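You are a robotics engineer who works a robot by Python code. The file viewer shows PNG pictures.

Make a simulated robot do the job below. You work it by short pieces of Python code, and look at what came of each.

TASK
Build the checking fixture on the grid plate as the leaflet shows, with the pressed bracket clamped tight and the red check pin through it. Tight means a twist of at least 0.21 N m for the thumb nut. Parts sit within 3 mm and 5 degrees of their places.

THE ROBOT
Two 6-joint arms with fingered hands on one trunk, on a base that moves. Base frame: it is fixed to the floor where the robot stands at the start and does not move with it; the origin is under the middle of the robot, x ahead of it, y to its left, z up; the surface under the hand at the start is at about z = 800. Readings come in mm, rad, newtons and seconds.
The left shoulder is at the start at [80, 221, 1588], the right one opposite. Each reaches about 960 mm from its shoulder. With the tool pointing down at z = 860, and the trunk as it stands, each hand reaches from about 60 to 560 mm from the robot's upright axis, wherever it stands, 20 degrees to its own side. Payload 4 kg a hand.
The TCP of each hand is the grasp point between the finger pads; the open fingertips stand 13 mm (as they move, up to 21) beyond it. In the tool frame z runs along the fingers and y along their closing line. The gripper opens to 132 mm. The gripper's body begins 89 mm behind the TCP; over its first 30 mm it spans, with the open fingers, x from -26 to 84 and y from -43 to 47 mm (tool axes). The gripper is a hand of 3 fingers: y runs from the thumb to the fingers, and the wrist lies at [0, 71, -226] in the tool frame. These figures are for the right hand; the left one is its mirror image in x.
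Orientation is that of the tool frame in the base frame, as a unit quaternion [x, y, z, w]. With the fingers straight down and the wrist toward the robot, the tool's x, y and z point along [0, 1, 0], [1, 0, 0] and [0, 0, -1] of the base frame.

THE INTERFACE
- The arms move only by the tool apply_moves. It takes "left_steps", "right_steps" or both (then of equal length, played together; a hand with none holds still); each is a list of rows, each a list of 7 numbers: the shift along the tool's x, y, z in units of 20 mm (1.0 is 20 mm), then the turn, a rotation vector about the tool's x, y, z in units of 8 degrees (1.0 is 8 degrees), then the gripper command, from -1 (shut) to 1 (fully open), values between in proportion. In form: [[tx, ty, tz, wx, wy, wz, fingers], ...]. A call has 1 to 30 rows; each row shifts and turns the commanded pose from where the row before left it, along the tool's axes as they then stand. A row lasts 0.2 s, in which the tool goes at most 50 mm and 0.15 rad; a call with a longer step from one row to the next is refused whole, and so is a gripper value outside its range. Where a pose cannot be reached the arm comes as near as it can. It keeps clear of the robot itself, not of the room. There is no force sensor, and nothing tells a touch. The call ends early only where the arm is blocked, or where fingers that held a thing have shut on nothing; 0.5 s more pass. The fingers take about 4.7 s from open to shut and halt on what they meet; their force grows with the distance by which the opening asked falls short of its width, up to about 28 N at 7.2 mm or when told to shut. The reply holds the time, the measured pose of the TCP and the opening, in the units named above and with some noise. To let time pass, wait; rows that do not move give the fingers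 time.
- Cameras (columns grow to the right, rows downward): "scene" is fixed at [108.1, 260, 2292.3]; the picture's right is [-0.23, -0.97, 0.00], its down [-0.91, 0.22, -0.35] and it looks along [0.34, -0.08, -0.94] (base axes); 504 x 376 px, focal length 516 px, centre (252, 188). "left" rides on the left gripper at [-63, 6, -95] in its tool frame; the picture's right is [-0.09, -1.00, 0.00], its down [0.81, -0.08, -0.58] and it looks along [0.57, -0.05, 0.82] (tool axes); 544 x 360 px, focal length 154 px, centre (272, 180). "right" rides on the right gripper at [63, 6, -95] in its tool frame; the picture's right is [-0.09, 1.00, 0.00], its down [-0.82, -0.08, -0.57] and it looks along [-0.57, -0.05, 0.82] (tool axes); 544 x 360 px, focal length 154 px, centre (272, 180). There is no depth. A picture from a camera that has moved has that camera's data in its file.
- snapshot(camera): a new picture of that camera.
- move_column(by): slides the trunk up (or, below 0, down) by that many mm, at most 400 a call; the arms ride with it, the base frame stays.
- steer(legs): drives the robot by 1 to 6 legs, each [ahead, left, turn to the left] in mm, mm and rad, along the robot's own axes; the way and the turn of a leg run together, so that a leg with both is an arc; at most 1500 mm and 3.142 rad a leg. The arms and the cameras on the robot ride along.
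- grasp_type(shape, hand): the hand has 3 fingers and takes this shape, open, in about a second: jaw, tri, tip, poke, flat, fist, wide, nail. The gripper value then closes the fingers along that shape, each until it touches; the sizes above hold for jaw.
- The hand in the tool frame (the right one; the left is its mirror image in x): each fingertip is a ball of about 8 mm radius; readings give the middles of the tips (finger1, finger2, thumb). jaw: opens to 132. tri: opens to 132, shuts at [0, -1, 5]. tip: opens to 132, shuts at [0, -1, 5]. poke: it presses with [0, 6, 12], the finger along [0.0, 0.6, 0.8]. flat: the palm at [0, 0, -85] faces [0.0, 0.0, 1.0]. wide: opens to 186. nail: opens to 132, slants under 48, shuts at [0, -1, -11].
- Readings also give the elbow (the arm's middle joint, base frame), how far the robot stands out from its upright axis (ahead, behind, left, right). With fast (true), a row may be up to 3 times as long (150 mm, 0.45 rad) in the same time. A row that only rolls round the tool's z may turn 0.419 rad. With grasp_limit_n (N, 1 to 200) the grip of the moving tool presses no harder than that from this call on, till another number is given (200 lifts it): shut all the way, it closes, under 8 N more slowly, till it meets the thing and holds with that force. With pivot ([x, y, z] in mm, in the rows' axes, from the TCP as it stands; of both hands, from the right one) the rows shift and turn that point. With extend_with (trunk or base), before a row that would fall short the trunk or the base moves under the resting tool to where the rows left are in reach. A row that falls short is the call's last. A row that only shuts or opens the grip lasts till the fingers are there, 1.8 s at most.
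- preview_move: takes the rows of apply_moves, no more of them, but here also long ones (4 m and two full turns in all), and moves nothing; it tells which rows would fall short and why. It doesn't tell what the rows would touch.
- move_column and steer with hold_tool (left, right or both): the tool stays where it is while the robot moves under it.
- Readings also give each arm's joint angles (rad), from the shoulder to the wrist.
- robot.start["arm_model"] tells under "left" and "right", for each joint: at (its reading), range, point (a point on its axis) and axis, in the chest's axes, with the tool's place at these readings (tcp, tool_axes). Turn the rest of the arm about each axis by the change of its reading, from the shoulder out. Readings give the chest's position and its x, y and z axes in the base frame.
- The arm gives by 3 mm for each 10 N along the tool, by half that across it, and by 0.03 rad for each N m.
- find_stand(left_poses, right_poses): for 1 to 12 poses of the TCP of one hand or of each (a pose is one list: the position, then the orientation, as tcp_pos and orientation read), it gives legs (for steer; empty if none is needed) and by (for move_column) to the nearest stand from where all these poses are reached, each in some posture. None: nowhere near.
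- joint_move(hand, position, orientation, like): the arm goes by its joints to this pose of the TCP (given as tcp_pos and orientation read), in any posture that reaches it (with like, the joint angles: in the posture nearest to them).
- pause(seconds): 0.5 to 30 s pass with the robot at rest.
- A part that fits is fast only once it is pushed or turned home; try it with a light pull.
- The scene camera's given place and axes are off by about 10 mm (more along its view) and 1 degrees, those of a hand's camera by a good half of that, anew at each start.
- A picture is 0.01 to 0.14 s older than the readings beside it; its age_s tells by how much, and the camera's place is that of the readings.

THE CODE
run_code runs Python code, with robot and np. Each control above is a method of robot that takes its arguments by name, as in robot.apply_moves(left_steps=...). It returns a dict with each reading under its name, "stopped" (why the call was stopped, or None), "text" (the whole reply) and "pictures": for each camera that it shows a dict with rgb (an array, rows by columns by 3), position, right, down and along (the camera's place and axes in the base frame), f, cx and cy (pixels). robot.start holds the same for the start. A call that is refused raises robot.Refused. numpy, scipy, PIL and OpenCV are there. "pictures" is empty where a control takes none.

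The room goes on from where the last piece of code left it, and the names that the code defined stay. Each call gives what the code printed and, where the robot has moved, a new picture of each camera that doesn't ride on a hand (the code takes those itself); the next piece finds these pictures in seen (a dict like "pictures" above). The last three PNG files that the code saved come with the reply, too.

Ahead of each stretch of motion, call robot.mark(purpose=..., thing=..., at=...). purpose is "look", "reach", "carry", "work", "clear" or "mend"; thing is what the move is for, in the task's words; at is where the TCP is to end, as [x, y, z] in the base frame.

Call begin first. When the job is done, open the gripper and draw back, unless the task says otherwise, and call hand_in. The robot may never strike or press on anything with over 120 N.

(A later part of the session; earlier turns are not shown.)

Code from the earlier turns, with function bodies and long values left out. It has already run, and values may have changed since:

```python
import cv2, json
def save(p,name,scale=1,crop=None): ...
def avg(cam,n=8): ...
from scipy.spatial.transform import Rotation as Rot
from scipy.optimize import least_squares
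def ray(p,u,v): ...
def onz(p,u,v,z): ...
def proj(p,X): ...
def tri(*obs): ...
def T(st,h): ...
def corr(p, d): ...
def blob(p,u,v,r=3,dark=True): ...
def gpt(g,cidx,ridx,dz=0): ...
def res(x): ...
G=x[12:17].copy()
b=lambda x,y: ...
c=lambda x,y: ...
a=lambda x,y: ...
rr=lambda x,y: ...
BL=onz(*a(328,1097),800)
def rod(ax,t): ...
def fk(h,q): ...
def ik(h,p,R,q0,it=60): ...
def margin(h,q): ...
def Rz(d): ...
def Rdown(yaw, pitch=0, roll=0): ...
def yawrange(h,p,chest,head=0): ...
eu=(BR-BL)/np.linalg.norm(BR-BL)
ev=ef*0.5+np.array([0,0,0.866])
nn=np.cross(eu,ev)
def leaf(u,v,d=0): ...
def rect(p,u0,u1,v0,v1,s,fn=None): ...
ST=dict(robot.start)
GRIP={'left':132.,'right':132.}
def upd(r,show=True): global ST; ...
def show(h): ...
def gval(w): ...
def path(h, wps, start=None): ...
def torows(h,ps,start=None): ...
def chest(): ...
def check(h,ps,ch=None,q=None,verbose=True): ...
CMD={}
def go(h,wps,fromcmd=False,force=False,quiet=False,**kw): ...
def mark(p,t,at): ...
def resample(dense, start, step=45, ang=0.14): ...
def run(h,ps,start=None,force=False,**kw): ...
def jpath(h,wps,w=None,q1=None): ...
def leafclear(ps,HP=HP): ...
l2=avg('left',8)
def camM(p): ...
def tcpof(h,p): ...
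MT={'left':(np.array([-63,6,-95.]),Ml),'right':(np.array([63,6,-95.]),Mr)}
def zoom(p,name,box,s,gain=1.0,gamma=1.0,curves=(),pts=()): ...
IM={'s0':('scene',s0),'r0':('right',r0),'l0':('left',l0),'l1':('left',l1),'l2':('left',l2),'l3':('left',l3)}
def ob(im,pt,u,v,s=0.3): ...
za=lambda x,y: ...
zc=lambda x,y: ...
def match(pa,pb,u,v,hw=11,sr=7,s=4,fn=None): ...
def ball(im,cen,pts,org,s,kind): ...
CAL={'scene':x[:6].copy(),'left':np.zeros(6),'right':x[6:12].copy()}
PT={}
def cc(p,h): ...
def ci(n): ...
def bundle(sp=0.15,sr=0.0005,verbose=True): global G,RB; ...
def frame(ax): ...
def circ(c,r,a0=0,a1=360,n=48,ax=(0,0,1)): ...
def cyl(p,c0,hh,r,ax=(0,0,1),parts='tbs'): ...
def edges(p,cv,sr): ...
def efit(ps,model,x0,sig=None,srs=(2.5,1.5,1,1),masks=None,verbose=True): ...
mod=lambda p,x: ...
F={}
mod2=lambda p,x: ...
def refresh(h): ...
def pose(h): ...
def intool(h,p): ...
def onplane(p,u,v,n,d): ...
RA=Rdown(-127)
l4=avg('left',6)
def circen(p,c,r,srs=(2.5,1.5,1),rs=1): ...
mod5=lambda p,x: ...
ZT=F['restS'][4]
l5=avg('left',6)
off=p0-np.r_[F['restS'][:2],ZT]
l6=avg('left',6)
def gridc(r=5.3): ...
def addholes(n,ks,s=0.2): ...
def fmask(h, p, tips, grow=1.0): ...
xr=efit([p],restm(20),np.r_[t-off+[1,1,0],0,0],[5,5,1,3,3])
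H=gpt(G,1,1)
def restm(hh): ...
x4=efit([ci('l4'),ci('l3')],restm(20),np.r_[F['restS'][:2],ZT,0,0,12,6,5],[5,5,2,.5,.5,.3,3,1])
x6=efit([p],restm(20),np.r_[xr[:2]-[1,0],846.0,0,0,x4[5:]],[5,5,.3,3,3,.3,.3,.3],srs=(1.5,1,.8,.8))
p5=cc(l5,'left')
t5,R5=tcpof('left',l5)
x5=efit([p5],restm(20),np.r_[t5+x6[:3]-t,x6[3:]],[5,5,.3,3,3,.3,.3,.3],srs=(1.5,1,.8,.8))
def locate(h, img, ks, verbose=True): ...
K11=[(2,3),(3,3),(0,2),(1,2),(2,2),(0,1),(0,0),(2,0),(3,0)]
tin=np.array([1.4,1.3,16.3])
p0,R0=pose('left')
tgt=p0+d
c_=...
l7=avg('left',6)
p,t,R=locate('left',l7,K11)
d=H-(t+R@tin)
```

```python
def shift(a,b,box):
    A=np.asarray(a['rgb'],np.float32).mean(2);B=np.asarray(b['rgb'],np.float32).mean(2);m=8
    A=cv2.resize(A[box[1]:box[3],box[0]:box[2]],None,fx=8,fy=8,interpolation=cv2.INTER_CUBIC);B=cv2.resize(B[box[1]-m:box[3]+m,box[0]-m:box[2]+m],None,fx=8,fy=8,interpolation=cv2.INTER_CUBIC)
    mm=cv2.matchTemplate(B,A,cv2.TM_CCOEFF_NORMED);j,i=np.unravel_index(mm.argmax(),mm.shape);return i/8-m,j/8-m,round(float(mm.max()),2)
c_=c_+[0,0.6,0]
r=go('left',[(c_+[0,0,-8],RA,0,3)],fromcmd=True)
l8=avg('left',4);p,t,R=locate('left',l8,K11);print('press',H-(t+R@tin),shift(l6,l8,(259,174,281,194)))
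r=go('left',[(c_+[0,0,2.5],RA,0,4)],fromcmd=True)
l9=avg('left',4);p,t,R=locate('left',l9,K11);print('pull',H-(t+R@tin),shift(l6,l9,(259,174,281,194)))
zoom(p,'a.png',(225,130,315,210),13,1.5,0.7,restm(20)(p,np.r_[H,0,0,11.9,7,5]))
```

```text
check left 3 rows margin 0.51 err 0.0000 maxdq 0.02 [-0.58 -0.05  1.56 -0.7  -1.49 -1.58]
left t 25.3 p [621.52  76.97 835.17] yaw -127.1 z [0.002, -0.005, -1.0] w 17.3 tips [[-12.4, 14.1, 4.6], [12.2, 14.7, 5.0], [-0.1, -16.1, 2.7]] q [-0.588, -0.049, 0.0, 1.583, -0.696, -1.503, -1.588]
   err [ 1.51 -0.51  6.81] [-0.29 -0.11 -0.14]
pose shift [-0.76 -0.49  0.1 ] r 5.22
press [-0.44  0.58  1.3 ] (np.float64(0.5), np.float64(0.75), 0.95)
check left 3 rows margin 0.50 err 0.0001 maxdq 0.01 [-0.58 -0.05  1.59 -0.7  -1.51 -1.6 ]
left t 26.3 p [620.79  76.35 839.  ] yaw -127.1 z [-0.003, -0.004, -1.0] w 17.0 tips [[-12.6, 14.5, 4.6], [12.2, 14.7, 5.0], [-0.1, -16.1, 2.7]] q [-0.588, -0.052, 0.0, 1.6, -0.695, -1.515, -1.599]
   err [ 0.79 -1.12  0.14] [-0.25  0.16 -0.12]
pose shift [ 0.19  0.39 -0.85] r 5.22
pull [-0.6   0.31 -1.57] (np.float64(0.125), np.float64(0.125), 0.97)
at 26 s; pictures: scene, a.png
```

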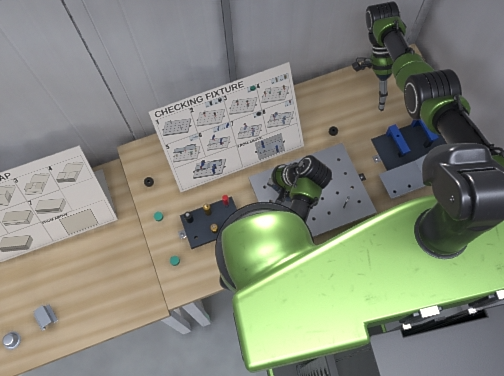

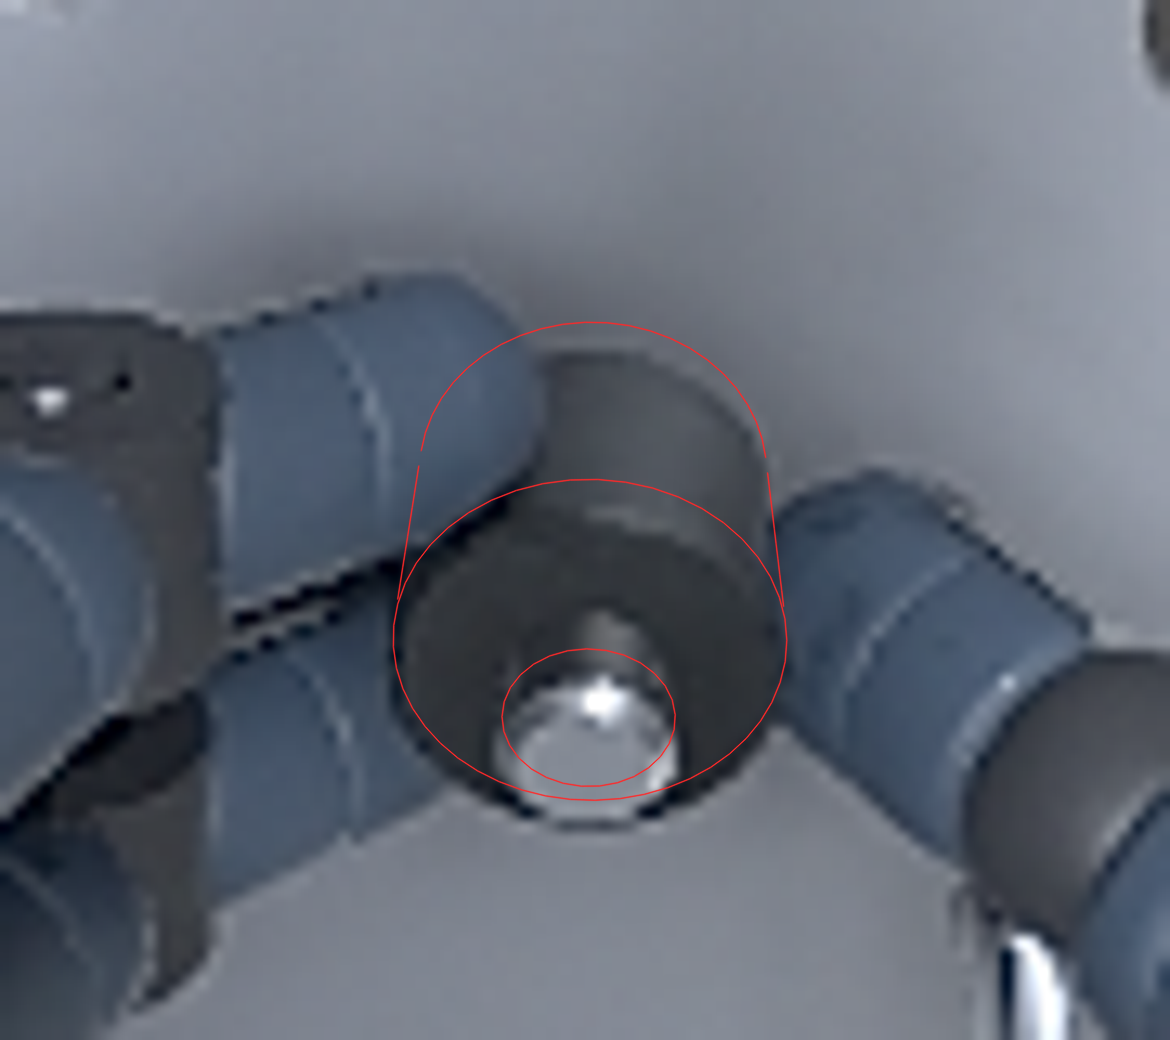

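```python
p4=ci('l4')
xT=efit([ci('l3'),p4],restm(44),np.r_[F['restT'][:2],818,0,0,11.9,7,5],[5,5,2,.5,.5,.3,3,1])
p5=cc(l5,'left')
pts4={'corner':(190+505/6,105+74/6),'cornerB':(190+505/6,105+46/6),'tab1':(190+761/6,105+165/6),'tab2':(190+823/6,105+257/6),'tscrew':(190+748/6,105+249/6),'spigT':(190+735/6,105+699/6)}
pts5={'corner':(170+722/7,110+128/7),'cornerB':(170+722/7,110+82/7),'tab1':(170+1063/7,110+238/7),'tab2':(170+1151/7,110+356/7),'tscrew':(170+1048/7,110+347/7),'spigT':(170+1040/7,110+988/7)}
zs={'corner':818,'cornerB':800.3,'tab1':802,'tab2':803,'tscrew':806,'spigT':869}
X=np.array([onz(p4,*pts4[k],zs[k]) for k in zs]);U=np.array([pts5[k] for k in zs])
s=least_squares(lambda d:(proj(p5,X-d)-U).ravel(),np.zeros(3));print('l5 shift',s.x,s.fun,'true tcp',t5+s.x,'part',x5[:3]+s.x)
for im_ in (l7,l8,l9):
    q,t,R=locate('left',im_,K11+[(3,2),(4,2),(5,3),(5,2)]);q['mask']=fmask('left',im_,ST['left_fingertips'])
    efit([q],restm(20),np.r_[H+[0,0,1.5],0,0,11.8,7,5],[3,3,5,.3,.3,.02,1,.3],srs=(2,1,.8,.8))
q,t,R=locate('left',l8,K11)
zoom(q,'a.png',(150,60,400,260),6,1.2,0.7,restm(20)(q,np.r_[H,0,0,11.9,7,5])+gridc())
zoom(ci('l6'),'b.png',(160,35,330,140),9,1.6,0.6)
```

```text
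fit [613.44 376.97 817.75  -1.07   0.14  11.81   7.6    5.12] sd [0.18 0.12 0.18 0.2  0.16 0.05 0.14 0.07] n 228 med 0.16
l5 shift [-0.44 -1.08 -0.25] [-0.14 -0.05  0.06 -0.12  0.78  0.02 -0.29  0.11  0.2   0.19 -0.53 -0.1 ] true tcp [553.7  370.7  833.95] part [554.15 368.54 817.56]
pose shift [ 0.04 -0.92 -0.21] r 5.17
fit [621.14  74.29 819.71   0.41  -2.47  11.8    6.52   5.18] sd [0.27 0.15 0.38 0.43 0.35 0.02 0.17 0.07] n 89 med 0.12
pose shift [-0.7  -0.52 -0.07] r 5.18
fit [621.08  74.37 819.63   1.47  -0.7   11.8    6.43   5.18] sd [0.29 0.15 0.38 0.49 0.36 0.02 0.19 0.07] n 89 med 0.15
pose shift [ 0.23  0.35 -0.99] r 5.16
fit [621.44  74.46 821.37   1.71  -1.25  11.8    6.58   5.19] sd [0.29 0.15 0.39 0.45 0.33 0.02 0.17 0.06] n 91 med 0.12
pose shift [-0.76 -0.49  0.1 ] r 5.22
at 26 s; pictures: a.png, b.png
```

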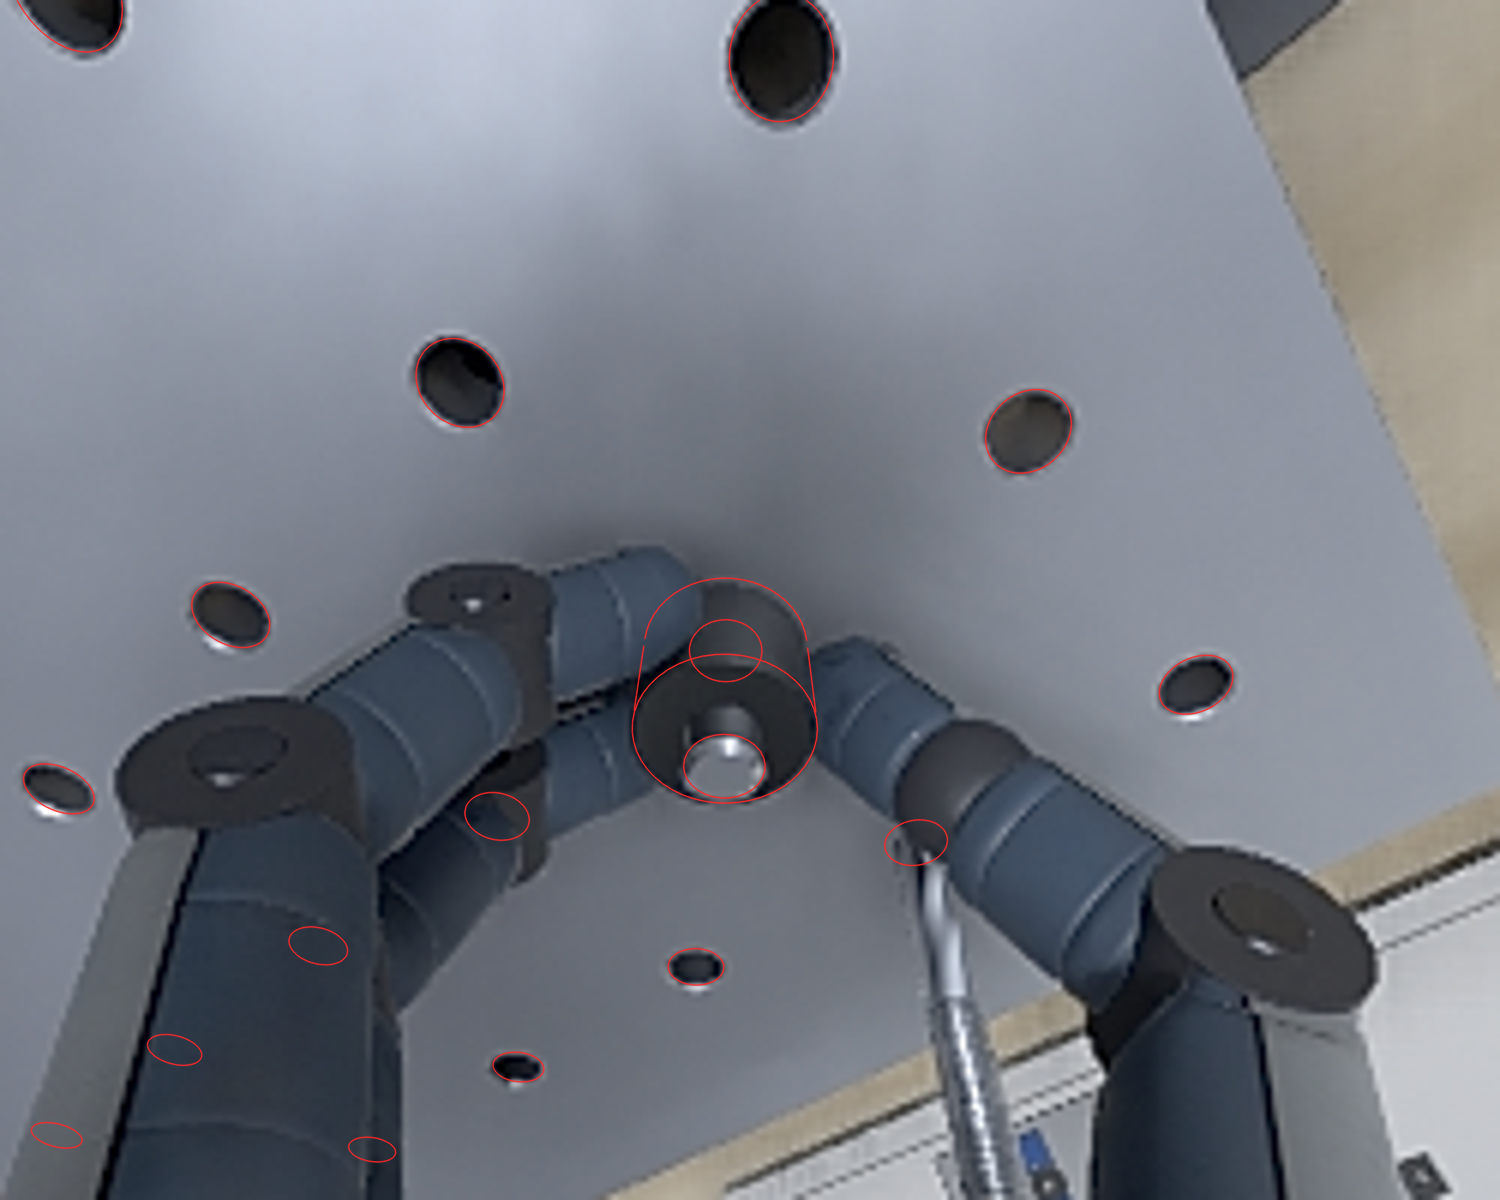

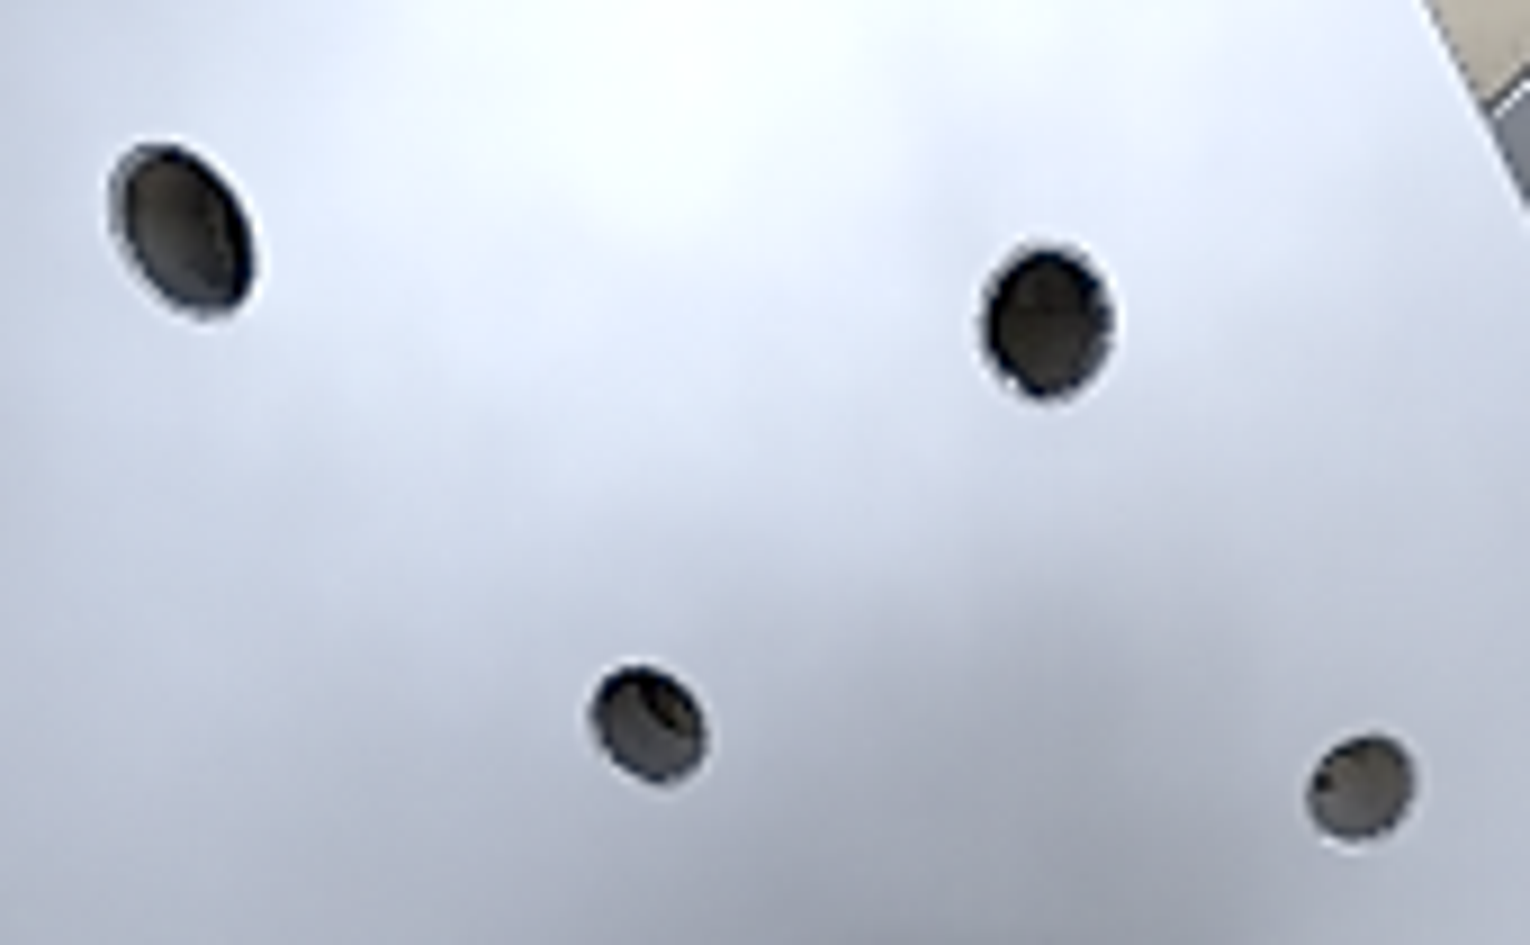

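```python
mark('work','short black rest',c_)
for dz,stp in [(5,4),(19,7),(2.5,5),(-7,4)]:
    r=go('left',[(c_+[0,0,dz],RA,0,stp)],fromcmd=True,quiet=True)
    im_=avg('left',4);q,t,R=locate('left',im_,K11,False);print(dz,'actual-cmd',t-CMD['left'][0],'part-hole',t+R@tin-H,shift(l6,im_,(259,174,281,194)))
```

```text
5 actual-cmd [ 0.77 -0.94  0.34] part-hole [ 0.39 -0.46  5.12] (np.float64(0.125), np.float64(0.25), 0.97)
19 actual-cmd [ 0.79 -0.24  0.43] part-hole [ 0.42  0.24 19.21] (np.float64(-0.125), np.float64(0.25), 0.97)
2.5 actual-cmd [ 0.19 -0.69  1.54] part-hole [-0.14 -0.22  3.82] (np.float64(0.0), np.float64(0.0), 0.97)
-7 actual-cmd [ 0.79 -0.75  5.77] part-hole [ 0.46 -0.31 -1.45] (np.float64(0.5), np.float64(0.625), 0.95)
at 30 s; pictures: scene
```

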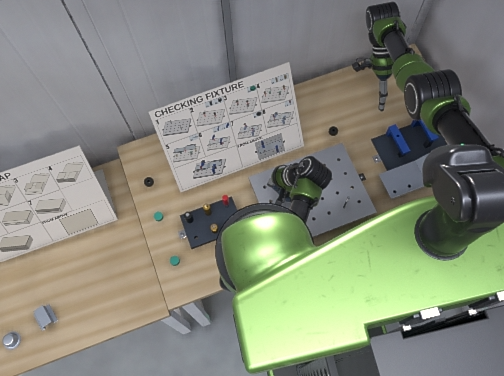

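```python
q4=intool('left',l4);q6=intool('left',l6);q2=intool('left',l2)
print([onplane(q2,u/3,v/3,[1,0,0],xx) for u,v,xx in [(480,480,-21),(437,580,-23),(1158,668,-12)]])
print([onplane(q4,u/3,v/3,[1,0,0],xx) for u,v,xx in [(627,477,-21),(507,566,-23),(1126,655,-12)]])
print([onplane(q6,u/3,v/3,[1,0,0],xx) for u,v,xx in [(689,478,-21),(568,557,-23),(1080,639,-12)]])
def hand_spheres(h,yt):
    S=[]
    for xx,sg in ((-12,1),(12,1),(0,-1)):
        ch=np.array([[xx,sg*yt,5,8.5],[xx,sg*np.interp(yt,[15,28,40,74],[31,42,50,75]),np.interp(yt,[15,74],[-14,-20]),11],[xx,sg*np.interp(yt,[15,28,40,74],[37,46,52,56]),-49,13],[xx,sg*33,-100,14]])
        for i in range(3): S+=list(np.linspace(ch[i],ch[i+1],5))
    m=-1 if h=='left' else 1
    S+=[[m*70,6,-112,28],[0,0,-135,48]]
    return np.array(S)
def trayp(i,j): return np.r_[np.array([553.5,368.5])+Rz(8.25)[:2,:2]@[60*i,-60*j]]
OB={'restT':(*trayp(1,0),818,870,12),'locS':(*trayp(0,1),818,865,10),'locM':(*trayp(0,2),818,877,10),'locT':(*trayp(1,1),818,889,10),'red':(*trayp(1,2),818,896,9),'stud1':(*gpt(G,1,0)[:2],820,890,4.5),'stud2':(*gpt(G,4,3)[:2],820,914,4.5),'restS':(*gpt(G,1,1)[:2],820,848,12)}
def clear(h,ps,held=None,skip=(),yt=None,start=None):
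    best={};p0,R0=start or pose(h);w0=GRIP[h]
    for p1,R1,w in ps:
        rv=Rot.from_matrix(R0.T@R1).as_rotvec()
        S=hand_spheres(h,yt or w/2+8.5)
        if held is not None: S=np.vstack([S,held])
        for s in (.25,.5,.75,1):
            X=p0+(p1-p0)*s+S[:,:3]@(R0@Rot.from_rotvec(rv*s).as_matrix()).T
            for k,(ox,oy,z0,z1,ro) in OB.items():
                if k in skip: continue
                d=(np.hypot(np.clip(np.hypot(X[:,0]-ox,X[:,1]-oy)-ro,0,None),X[:,2]-X[:,2].clip(z0,z1))-S[:,3]).min();best[k]=min(best.get(k,999),d)
            Y=X-BL;u=Y@eu;v=Y@ev;d=(np.sqrt((u-u.clip(-3,423))**2+(v-v.clip(0,305))**2+(Y@nn)**2)-S[:,3]).min();best['leaflet']=min(best.get('leaflet',999),d)
        p0,R0=p1,R1
    print('clear',{k:round(float(v),1) for k,v in best.items() if v<25});return min(best.values())
def smooth(h,wps,start=None,rad=25):
    # polyline with rounded corners; wps: (pos,R,width,step)
    p,R=start or pose(h);P=[p]+[np.array(w[0],float) for w in wps];Rs=[R]+[w[1] for w in wps]
    L=np.array([max(np.linalg.norm(P[i+1]-P[i]),1e-3) for i in range(len(wps))]);S=np.r_[0,np.cumsum(L)]
    s=np.unique(np.r_[np.concatenate([np.linspace(S[i],S[i+1],300) for i in range(len(wps))])])[1:]
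    X=np.stack([np.interp(s,S,np.array(P)[:,k]) for k in range(3)],1)
    for i in range(1,len(P)-1):
        r_=min(rad,L[i-1]/2,L[i]/2);m=np.abs(s-S[i])<r_;t=((s[m]-S[i])/r_+1)[:,None]/2
        X[m]=(1-t)**2*(P[i]+(P[i-1]-P[i])*r_/L[i-1])+2*t*(1-t)*P[i]+t**2*(P[i]+(P[i+1]-P[i])*r_/L[i])
    seg=np.clip(np.searchsorted(S,s-1e-9)-1,0,len(wps)-1);rv=[Rot.from_matrix(Rs[i].T@Rs[i+1]).as_rotvec() for i in range(len(wps))]
    ds=np.diff(np.r_[0,s]);dx=np.linalg.norm(np.diff(np.vstack([p,X]),axis=0),axis=1)
    cost=np.cumsum(np.maximum(dx/np.array([wps[i][3] for i in seg]),ds*np.array([np.linalg.norm(rv[i])/L[i] for i in seg])/0.14))
    n=int(np.ceil(cost[-1]));idx=[int(np.argmin(np.abs(cost-cost[-1]*k/n))) for k in range(1,n+1)];idx[-1]=len(s)-1
    return [(X[j],Rs[seg[j]]@Rot.from_rotvec(rv[seg[j]]*(s[j]-S[seg[j]])/L[seg[j]]).as_matrix(),wps[seg[j]][2]) for j in idx]
mark('clear','short black rest',c_+[0,0,30])
r=go('left',[(c_+[0,0,-1.5],RA,0,6),(None,None,42)],fromcmd=True,quiet=True);print(ST['left_width'])
Pg=np.r_[trayp(1,0),853]-1.3*RA[:,1]-0.7*RA[:,0]
st=(CMD['left'][0]+[0.7,-0.6,0.4],RA)
ps=smooth('left',[(c_+[0,0,60],RA,42,25),([600,130,935],RA,42,40),([585,320,935],RA,42,45),(Pg+[0,0,70],RA,42,35),(Pg+[0,0,32],RA,42,18)],st)
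if clear('left',ps,skip=('restS',),start=st)>6:
    mark('reach','tall black rest',Pg);run('left',ps,st)
    l10=avg('left',4);p=cc(l10,'left');x_=efit([p],restm(44),np.r_[trayp(1,0),817.8,0,0,11.85,7.3,5],[5,5,.5,.1,.1,.3,1,1]);zoom(p,'a.png',(0,0,544,360),2.5,1.2,0.7,restm(44)(p,x_))
```

```text
[array([-21.  ,  67.95, -20.71]), array([-23.  ,  55.58, -51.64]), array([-12.  , -56.59, -50.05])]
[array([-21.  ,  41.69, -15.03]), array([-23.  ,  48.18, -47.72]), array([-12.  , -52.36, -47.55])]
[array([-21.  ,  29.3 , -13.38]), array([-23.  ,  40.71, -44.69]), array([-12.  , -45.62, -44.43])]
36.0
clear {'restT': 12.4, 'locT': 12.1, 'stud1': 21.0}
check left 12 rows margin 0.36 err 0.0001 maxdq 0.16 [ 0.34 -0.19  1.86 -0.41 -1.1  -2.48]
left t 34.7 p [612.36 379.76 883.19] yaw -127.0 z [0.001, -0.002, -1.0] w 42.4 tips [[-11.8, 29.4, 5.0], [13.0, 28.5, 4.8], [-0.1, -30.5, 4.0]] q [0.337, -0.199, 0.0, 1.876, -0.41, -1.105, -2.475]
   err [-0.75  1.2  -1.81] [-0.1  -0.04 -0.05]
fit [614.56 376.64 812.26  -0.12  -0.04  12.27   7.86   5.27] sd [0.68 0.47 1.63 0.19 0.1  0.18 0.22 0.09] n 115 med 0.10
at 35 s; pictures: scene, a.png
```

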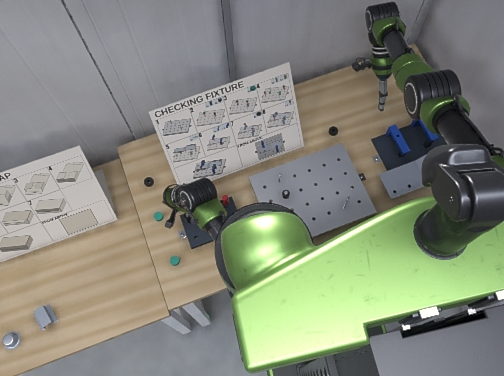

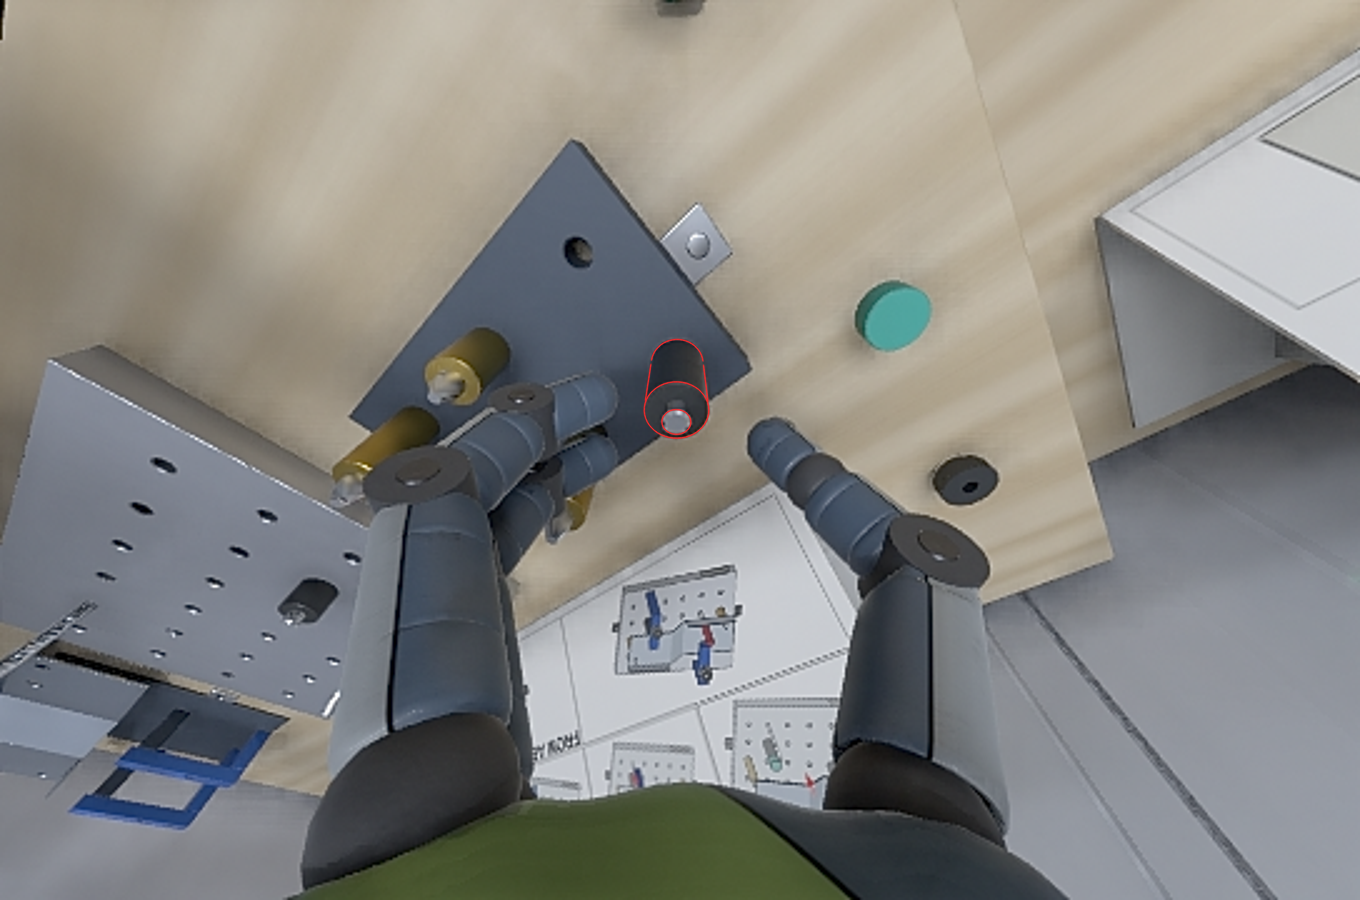

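```python
def efit(ps,model,x0,sig=None,srs=(2.5,1.5,1,1),verbose=True):
    x=np.array(x0,float);x0=x.copy();sig=np.full(len(x),20.) if sig is None else np.array(sig,float)
    for sr in srs:
        E=[[edges(p,cv,sr) for cv in model(p,x)] for p in ps]
        for p,Ep in zip(ps,E):
            if p.get('mask') is not None:
                for uv,n,w in Ep: w*=~p['mask'][uv[:,1].astype(int).clip(0,359),uv[:,0].astype(int).clip(0,543)]
        def res(x):
            e=np.concatenate([((proj(p,cv)-uv)*n).sum(1)*w/0.3 for p,Ep in zip(ps,E) for cv,(uv,n,w) in zip(model(p,x),Ep)])
            return np.r_[np.sign(e)*1.5*np.sqrt(np.log1p((e/1.5)**2)),(x-x0)/sig]
        sol=least_squares(res,x);x=sol.x
    if verbose:
        f=sol.fun[:-len(x)];f=f[f!=0];print('fit',x,'sd',np.sqrt(np.diag(np.linalg.pinv(sol.jac.T@sol.jac))),'n',len(f),'med %.2f'%(np.median(np.abs(f))*.3))
    return x
p=cc(l10,'left');ZT=818
x_=efit([p],mod,np.r_[trayp(1,0),43,11.9])
print(circen(p,np.r_[trayp(0,0),818],5.5)[1])
mod2=lambda p,x:cyl(p,[x[0],x[1],800.3],x[2],x[3])
F['g1']=efit([p,ci('l4')],mod5,[648,470,14,13.5,800.3],[20,20,5,2,.5]);F['g2']=efit([ci('l3'),ci('l4')],mod5,[500.6,444,14,13.5,800.3],[20,20,5,2,.5])
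F['nutL']=efit([p,ci('l4')],mod5,[768,481.8,14,15,800.3],[20,20,5,2,.5])
Pg=np.r_[x_[:2],853]-1.3*RA[:,1]-0.8*RA[:,0]
r=go('left',[(Pg,RA,42,11),(None,None,0)])
l11=avg('left',4);p=cc(l11,'left');p['mask']=fmask('left',l11,ST['left_fingertips']);t,R=pose('left')
x11=efit([p],mod,x_,[5,5,1,.3]);tin=R.T@(np.r_[x11[:2],ZT]-t);print(tin)
zoom(p,'a.png',(190,90,380,250),7,1.5,0.7,mod(p,x11))
```

```text
fit [612.58 377.89  42.14  11.91] sd [0.12 0.1  0.29 0.06] n 85 med 0.10
[553.29 369.94   5.63]
fit [647.69 469.67  12.67  13.88 801.34] sd [0.15 0.08 0.15 0.04 0.22] n 182 med 0.14
fit [500.44 444.08  14.91  13.57 800.6 ] sd [0.03 0.1  0.32 0.04 0.34] n 182 med 0.19
fit [767.73 481.46  11.97  15.11 803.26] sd [0.46 0.14 0.16 0.06 0.32] n 181 med 0.27
check left 4 rows margin 0.54 err 0.0000 maxdq 0.05 [ 0.34 -0.18  1.76 -0.43 -1.01 -2.43]
left t 37.4 p [613.4  378.93 852.82] yaw -127.0 z [-0.001, -0.003, -1.0] w 15.7 tips [[-12.7, 16.2, 5.2], [10.8, 14.8, 5.1], [-0.5, -15.2, 3.0]] q [0.333, -0.194, 0.0, 1.782, -0.433, -1.025, -2.429]
   err [ 0.68 -0.48 -0.18] [-0.14  0.07 -0.01]
fit [612.25 376.53  42.32  12.21] sd [0.15 0.11 0.24 0.07] n 64 med 0.21
[ 0.5   2.51 34.83]
at 37 s; pictures: scene, a.png
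```

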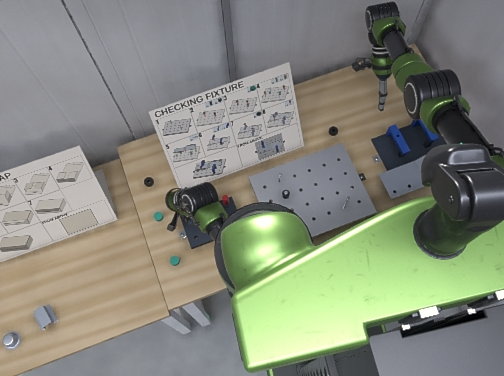

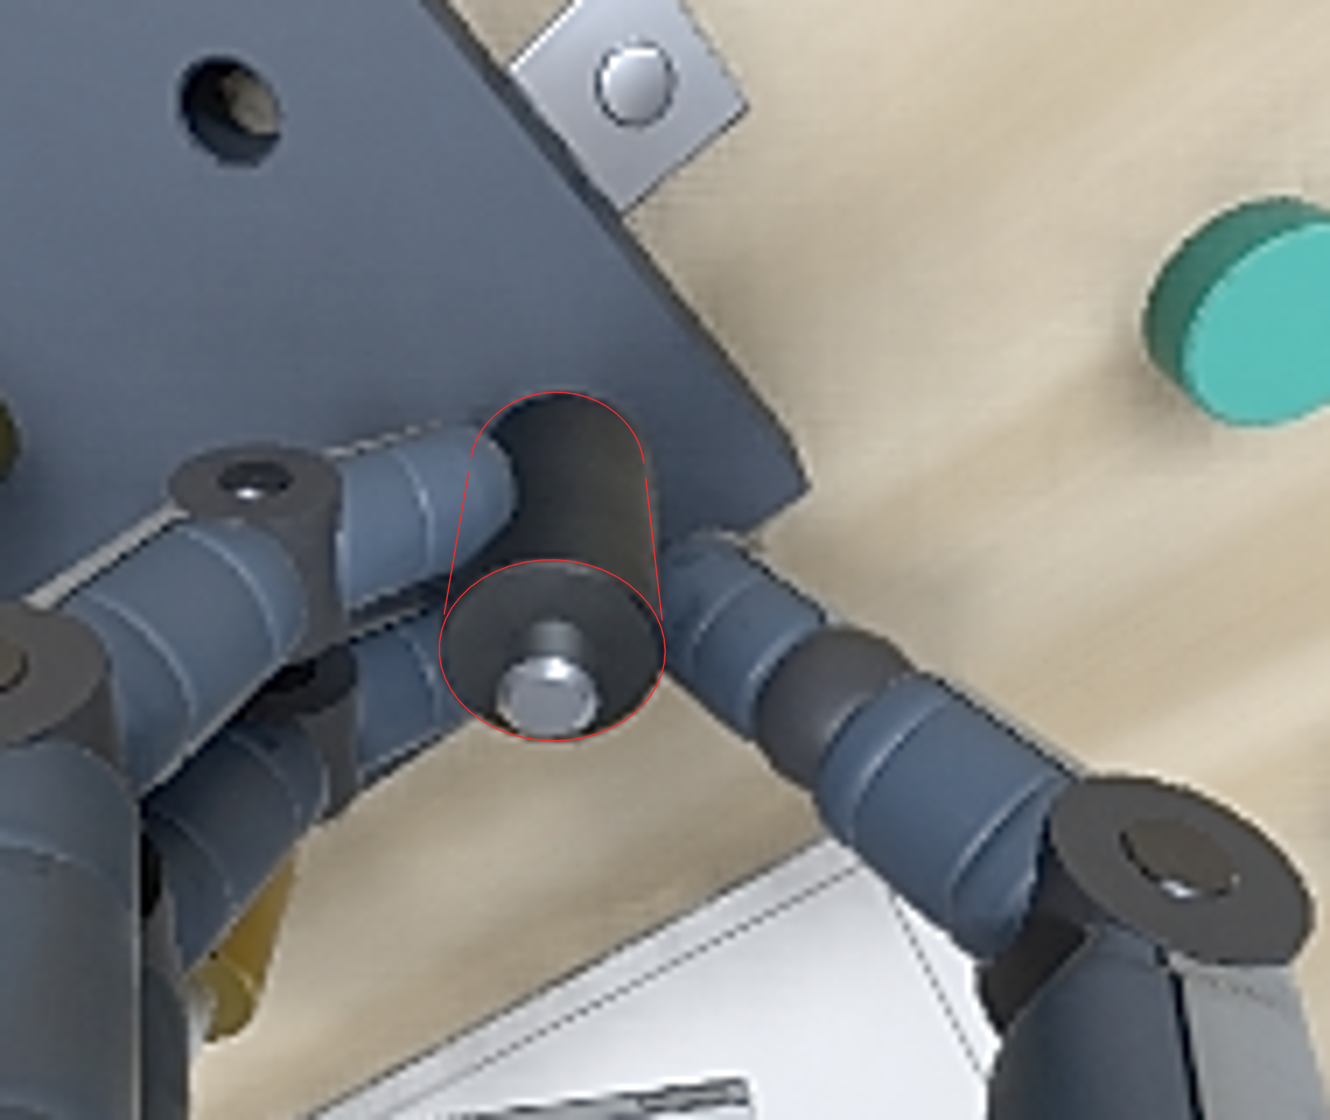

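```python
def hand_spheres(h,yt):
    S=[]
    for xx,sg in ((-12,1),(12,1),(0,-1)):
        ch=np.array([[xx,sg*yt,5,8.5],[xx,sg*np.interp(yt,[15,28,40,74],[30,42,50,68]),np.interp(yt,[15,74],[-13.4,-20.7]),10.5],[xx,sg*(np.interp(yt,[15,28,40,74],[41,48,52,56])+(4 if sg<0 else 0)),np.interp(yt,[15,40,74],[-44.5,-50,-51.5]),13],[xx,sg*33,-100,14]])
        for i in range(3): S+=list(np.linspace(ch[i],ch[i+1],5))
    m=-1 if h=='left' else 1
    S+=[[m*70,6,-115,26],[0,0,-135,48]]
    return np.array(S)
tin=np.array([0.7,1.9,34.8]);RB_=Rdown(-123)
H=gpt(G,4,2);tg=H-RB_@tin
p0,R0=pose('left')
ps=smooth('left',[(p0+[0,0,22],RA,0,8),(p0+[0,0,105],RA,0,30),([612,230,958],RA,0,45),(tg+[18,35,72],RA,0,42),(tg+[0,0,50],RB_,0,25),(tg+[0,0,22],RB_,0,13)],rad=20)
held=np.array([[0,2,35,12],[0,2,46,6]])
if clear('left',ps,held,skip=('restT',),yt=15)>5:
    mark('carry','tall black rest',tg);run('left',ps)
    l12=avg('left',4);p=cc(l12,'left');zoom(p,'a.png',(0,0,544,360),2.5,1.1,0.8,gridc());print(shift(l11,l12,(258,174,280,196)))
```

```text
clear {'locT': 9.6, 'red': 12.9, 'stud2': 8.2}
check left 19 rows margin 0.14 err 0.0001 maxdq 0.15 [-0.91  0.19  1.41 -0.67 -1.81 -1.33]
left t 42.4 p [594.2  -76.9  875.89] yaw -122.9 z [-0.002, 0.004, -1.0] w 16.0 tips [[-12.7, 16.2, 5.2], [10.8, 14.8, 5.1], [-0.5, -15.2, 3.0]] q [-0.916, 0.19, 0.0, 1.422, -0.677, -1.822, -1.332]
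   err [ 1.03  1.65 -1.19] [0.21 0.11 0.14]
(np.float64(0.25), np.float64(-0.125), 0.92)
at 42 s; pictures: scene, a.png
```

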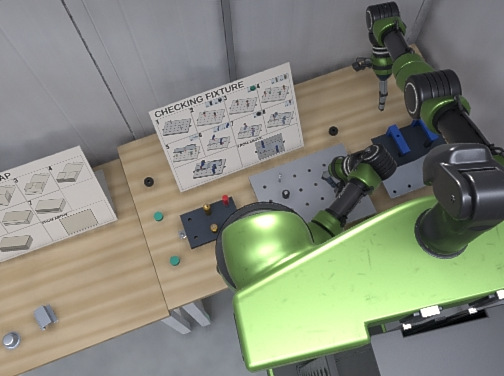

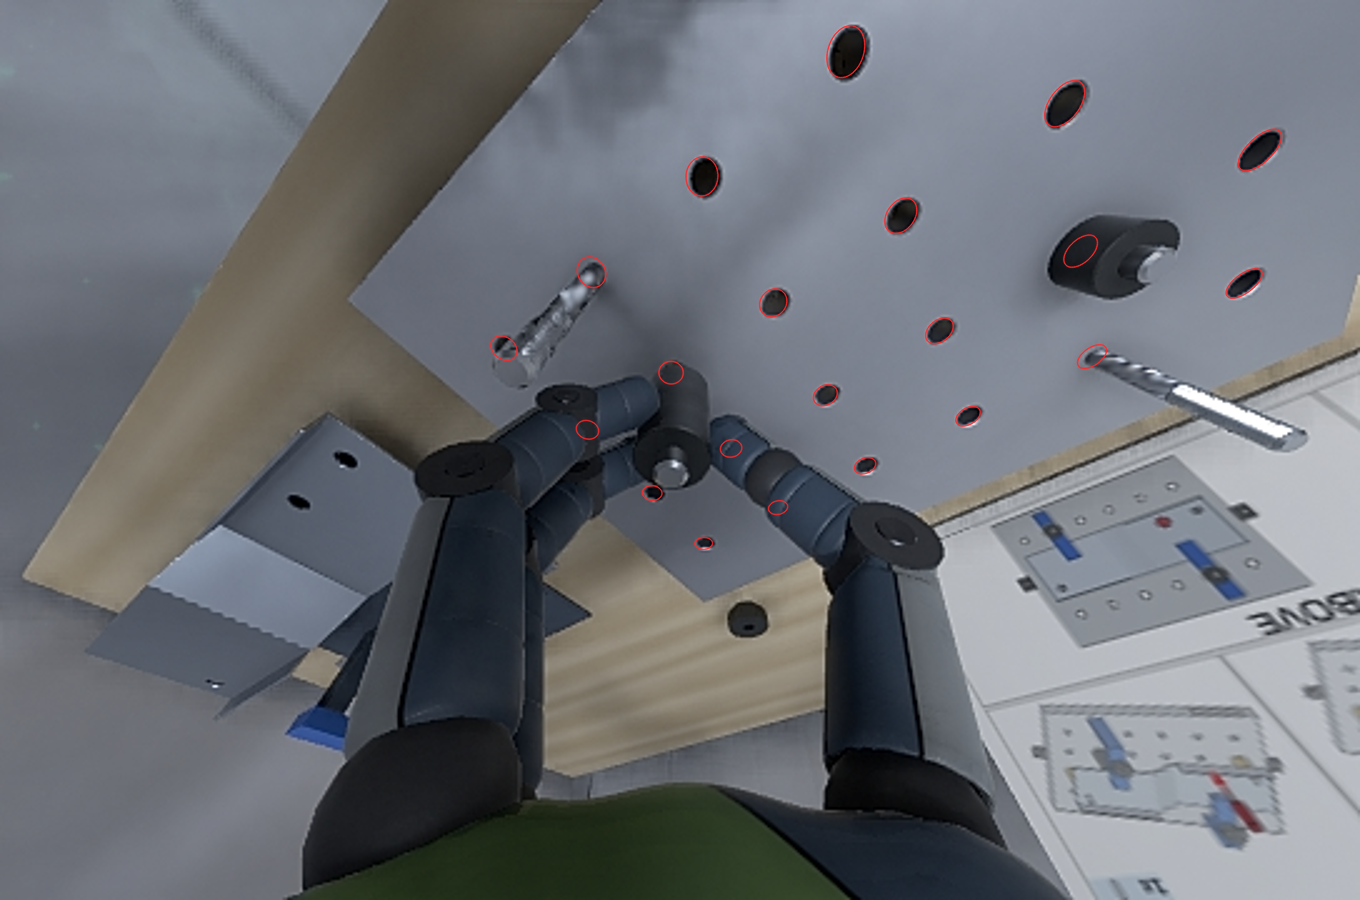

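```python
IM['l12']=('left',l12)
K42=[(2,3),(3,3),(1,2),(2,2),(3,2),(0,1),(2,1),(3,1),(0,0),(2,0),(3,0),(5,0)]
addholes('l12',K42);ob('l12','pc',348/2.5,299/2.5,.4);ob('l12','bh1',346/2.5,460/2.5,.4);ob('l12','bh2',299/2.5,502/2.5,.4);ob('l12','nutR',748/2.5,626/2.5,.4);ob('l12','pc2',705/2.5,602/2.5,.4)
ob('l12','bh3',215/2.5,684/2.5,.4);ob('l6','bh3',136/3,894/3,.4);ob('r0','bh3',680/2.5,514/2.5,.4)
bundle(sp=0.6,sr=0.0013)
for k in ('bh1','bh2','bh3','nutR','st1','st2'): print(k,PT[k])
p=ci('l12');p['mask']=fmask('left',l12,ST['left_fingertips'])
def true_tcp(h,p):
    d=CAL[h];M=camM(p)@Rot.from_rotvec(d[:3]).as_matrix().T;R=M@MT[h][1].T;return p['position']-M@d[3:6]-R@MT[h][0],R
t,R=true_tcp('left',p);H=gpt(G,4,2)
x12=efit([p],restm(42.5),np.r_[t+R@tin,0,0,11.85,7.5,5],[5,5,.5,2,2,.2,1,.3],srs=(1.5,1,.8,.8));print('off',x12[:3]-H,'tool',R.T@(x12[:3]-t))
xs=efit([p],mod5,[*gpt(G,1,1)[:2],19,11.9,G[2]],[.4,.4,5,.2,5]);print(gpt(G,1,1))
zoom(p,'a.png',(180,90,320,210),9,1.4,0.7,restm(42.5)(p,x12));zoom(p,'b.png',(405,75,535,195),9,1.2,0.7,mod5(p,xs),[gpt(G,1,0,z) for z in (0,20,40,60,70)])
print([ (z,proj(p,gpt(G,4,3,z))*2.5) for z in (85,90,95)])
```

```text
s0 42 rms 0.23 [] 
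r0 13 rms 0.10 [] [-0.01  0.01 -0.01 -0.04  0.13  0.12]
l3 27 rms 0.13 [] [-0.03  0.01 -0.04  0.1  -0.49  0.4 ]
l2 26 rms 0.03 [] [-0.03 -0.01  0.02 -0.13  0.2  -0.62]
l1 14 rms 0.03 [] [ 0.01 -0.01  0.01  0.07 -0.28  0.41]
l4 19 rms 0.27 [] [ 0.05 -0.01 -0.05  0.66  0.13  0.41]
l6 19 rms 0.15 [] [-0.03  0.03  0.03  0.61  0.03 -0.01]
l12 18 rms 0.15 [] [ 0.02  0.02  0.03 -1.    0.34 -0.68]
scene [ 0.11 -1.68 -0.07] [  2.96  -6.55 -19.51] sd [0.2  0.2  0.09] [5.45 5.62 1.62]
left [-0.55  0.04  0.26] [-0.54 -2.02 -8.73] sd [0.07 0.07 0.07] [0.35 0.29 0.59]
right [-0.69  0.69  0.17] [-0.29 -1.05  0.49] sd [0.21 0.25 0.15] [0.88 0.63 0.68]
G [607.    -2.55 820.  ] 8.251426703192305 [0.5  0.45 0.59] balls [7.84 8.6 ] cost 54.59673057788944
bh1 [ 557.54 -252.43  818.14]
bh2 [ 564.48 -301.7   818.11]
bh3 [ 642.59 -490.46  843.19]
nutR [ 804.12 -128.87  816.14]
st1 [ 723.29 -309.9   849.3 ]
st2 [ 736.4  -399.56  872.55]
fit [592.72 -78.44 841.84  -0.03  -3.07  11.86   6.62   5.2 ] sd [0.26 0.16 0.46 0.22 0.16 0.08 0.14 0.06] n 97 med 0.14
off [-0.3   1.91 21.83] tool [-0.2   1.21 34.77]
fit [621.03  75.25  18.69  11.85 821.48] sd [0.24 0.32 0.15 0.04 0.42] n 84 med 0.12
[620.97  75.27 820.  ]
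[(85, array([521.93, 360.52])), (90, array([513.19, 370.9 ])), (95, array([503.41, 382.52]))]
at 42 s; pictures: a.png, b.png
```

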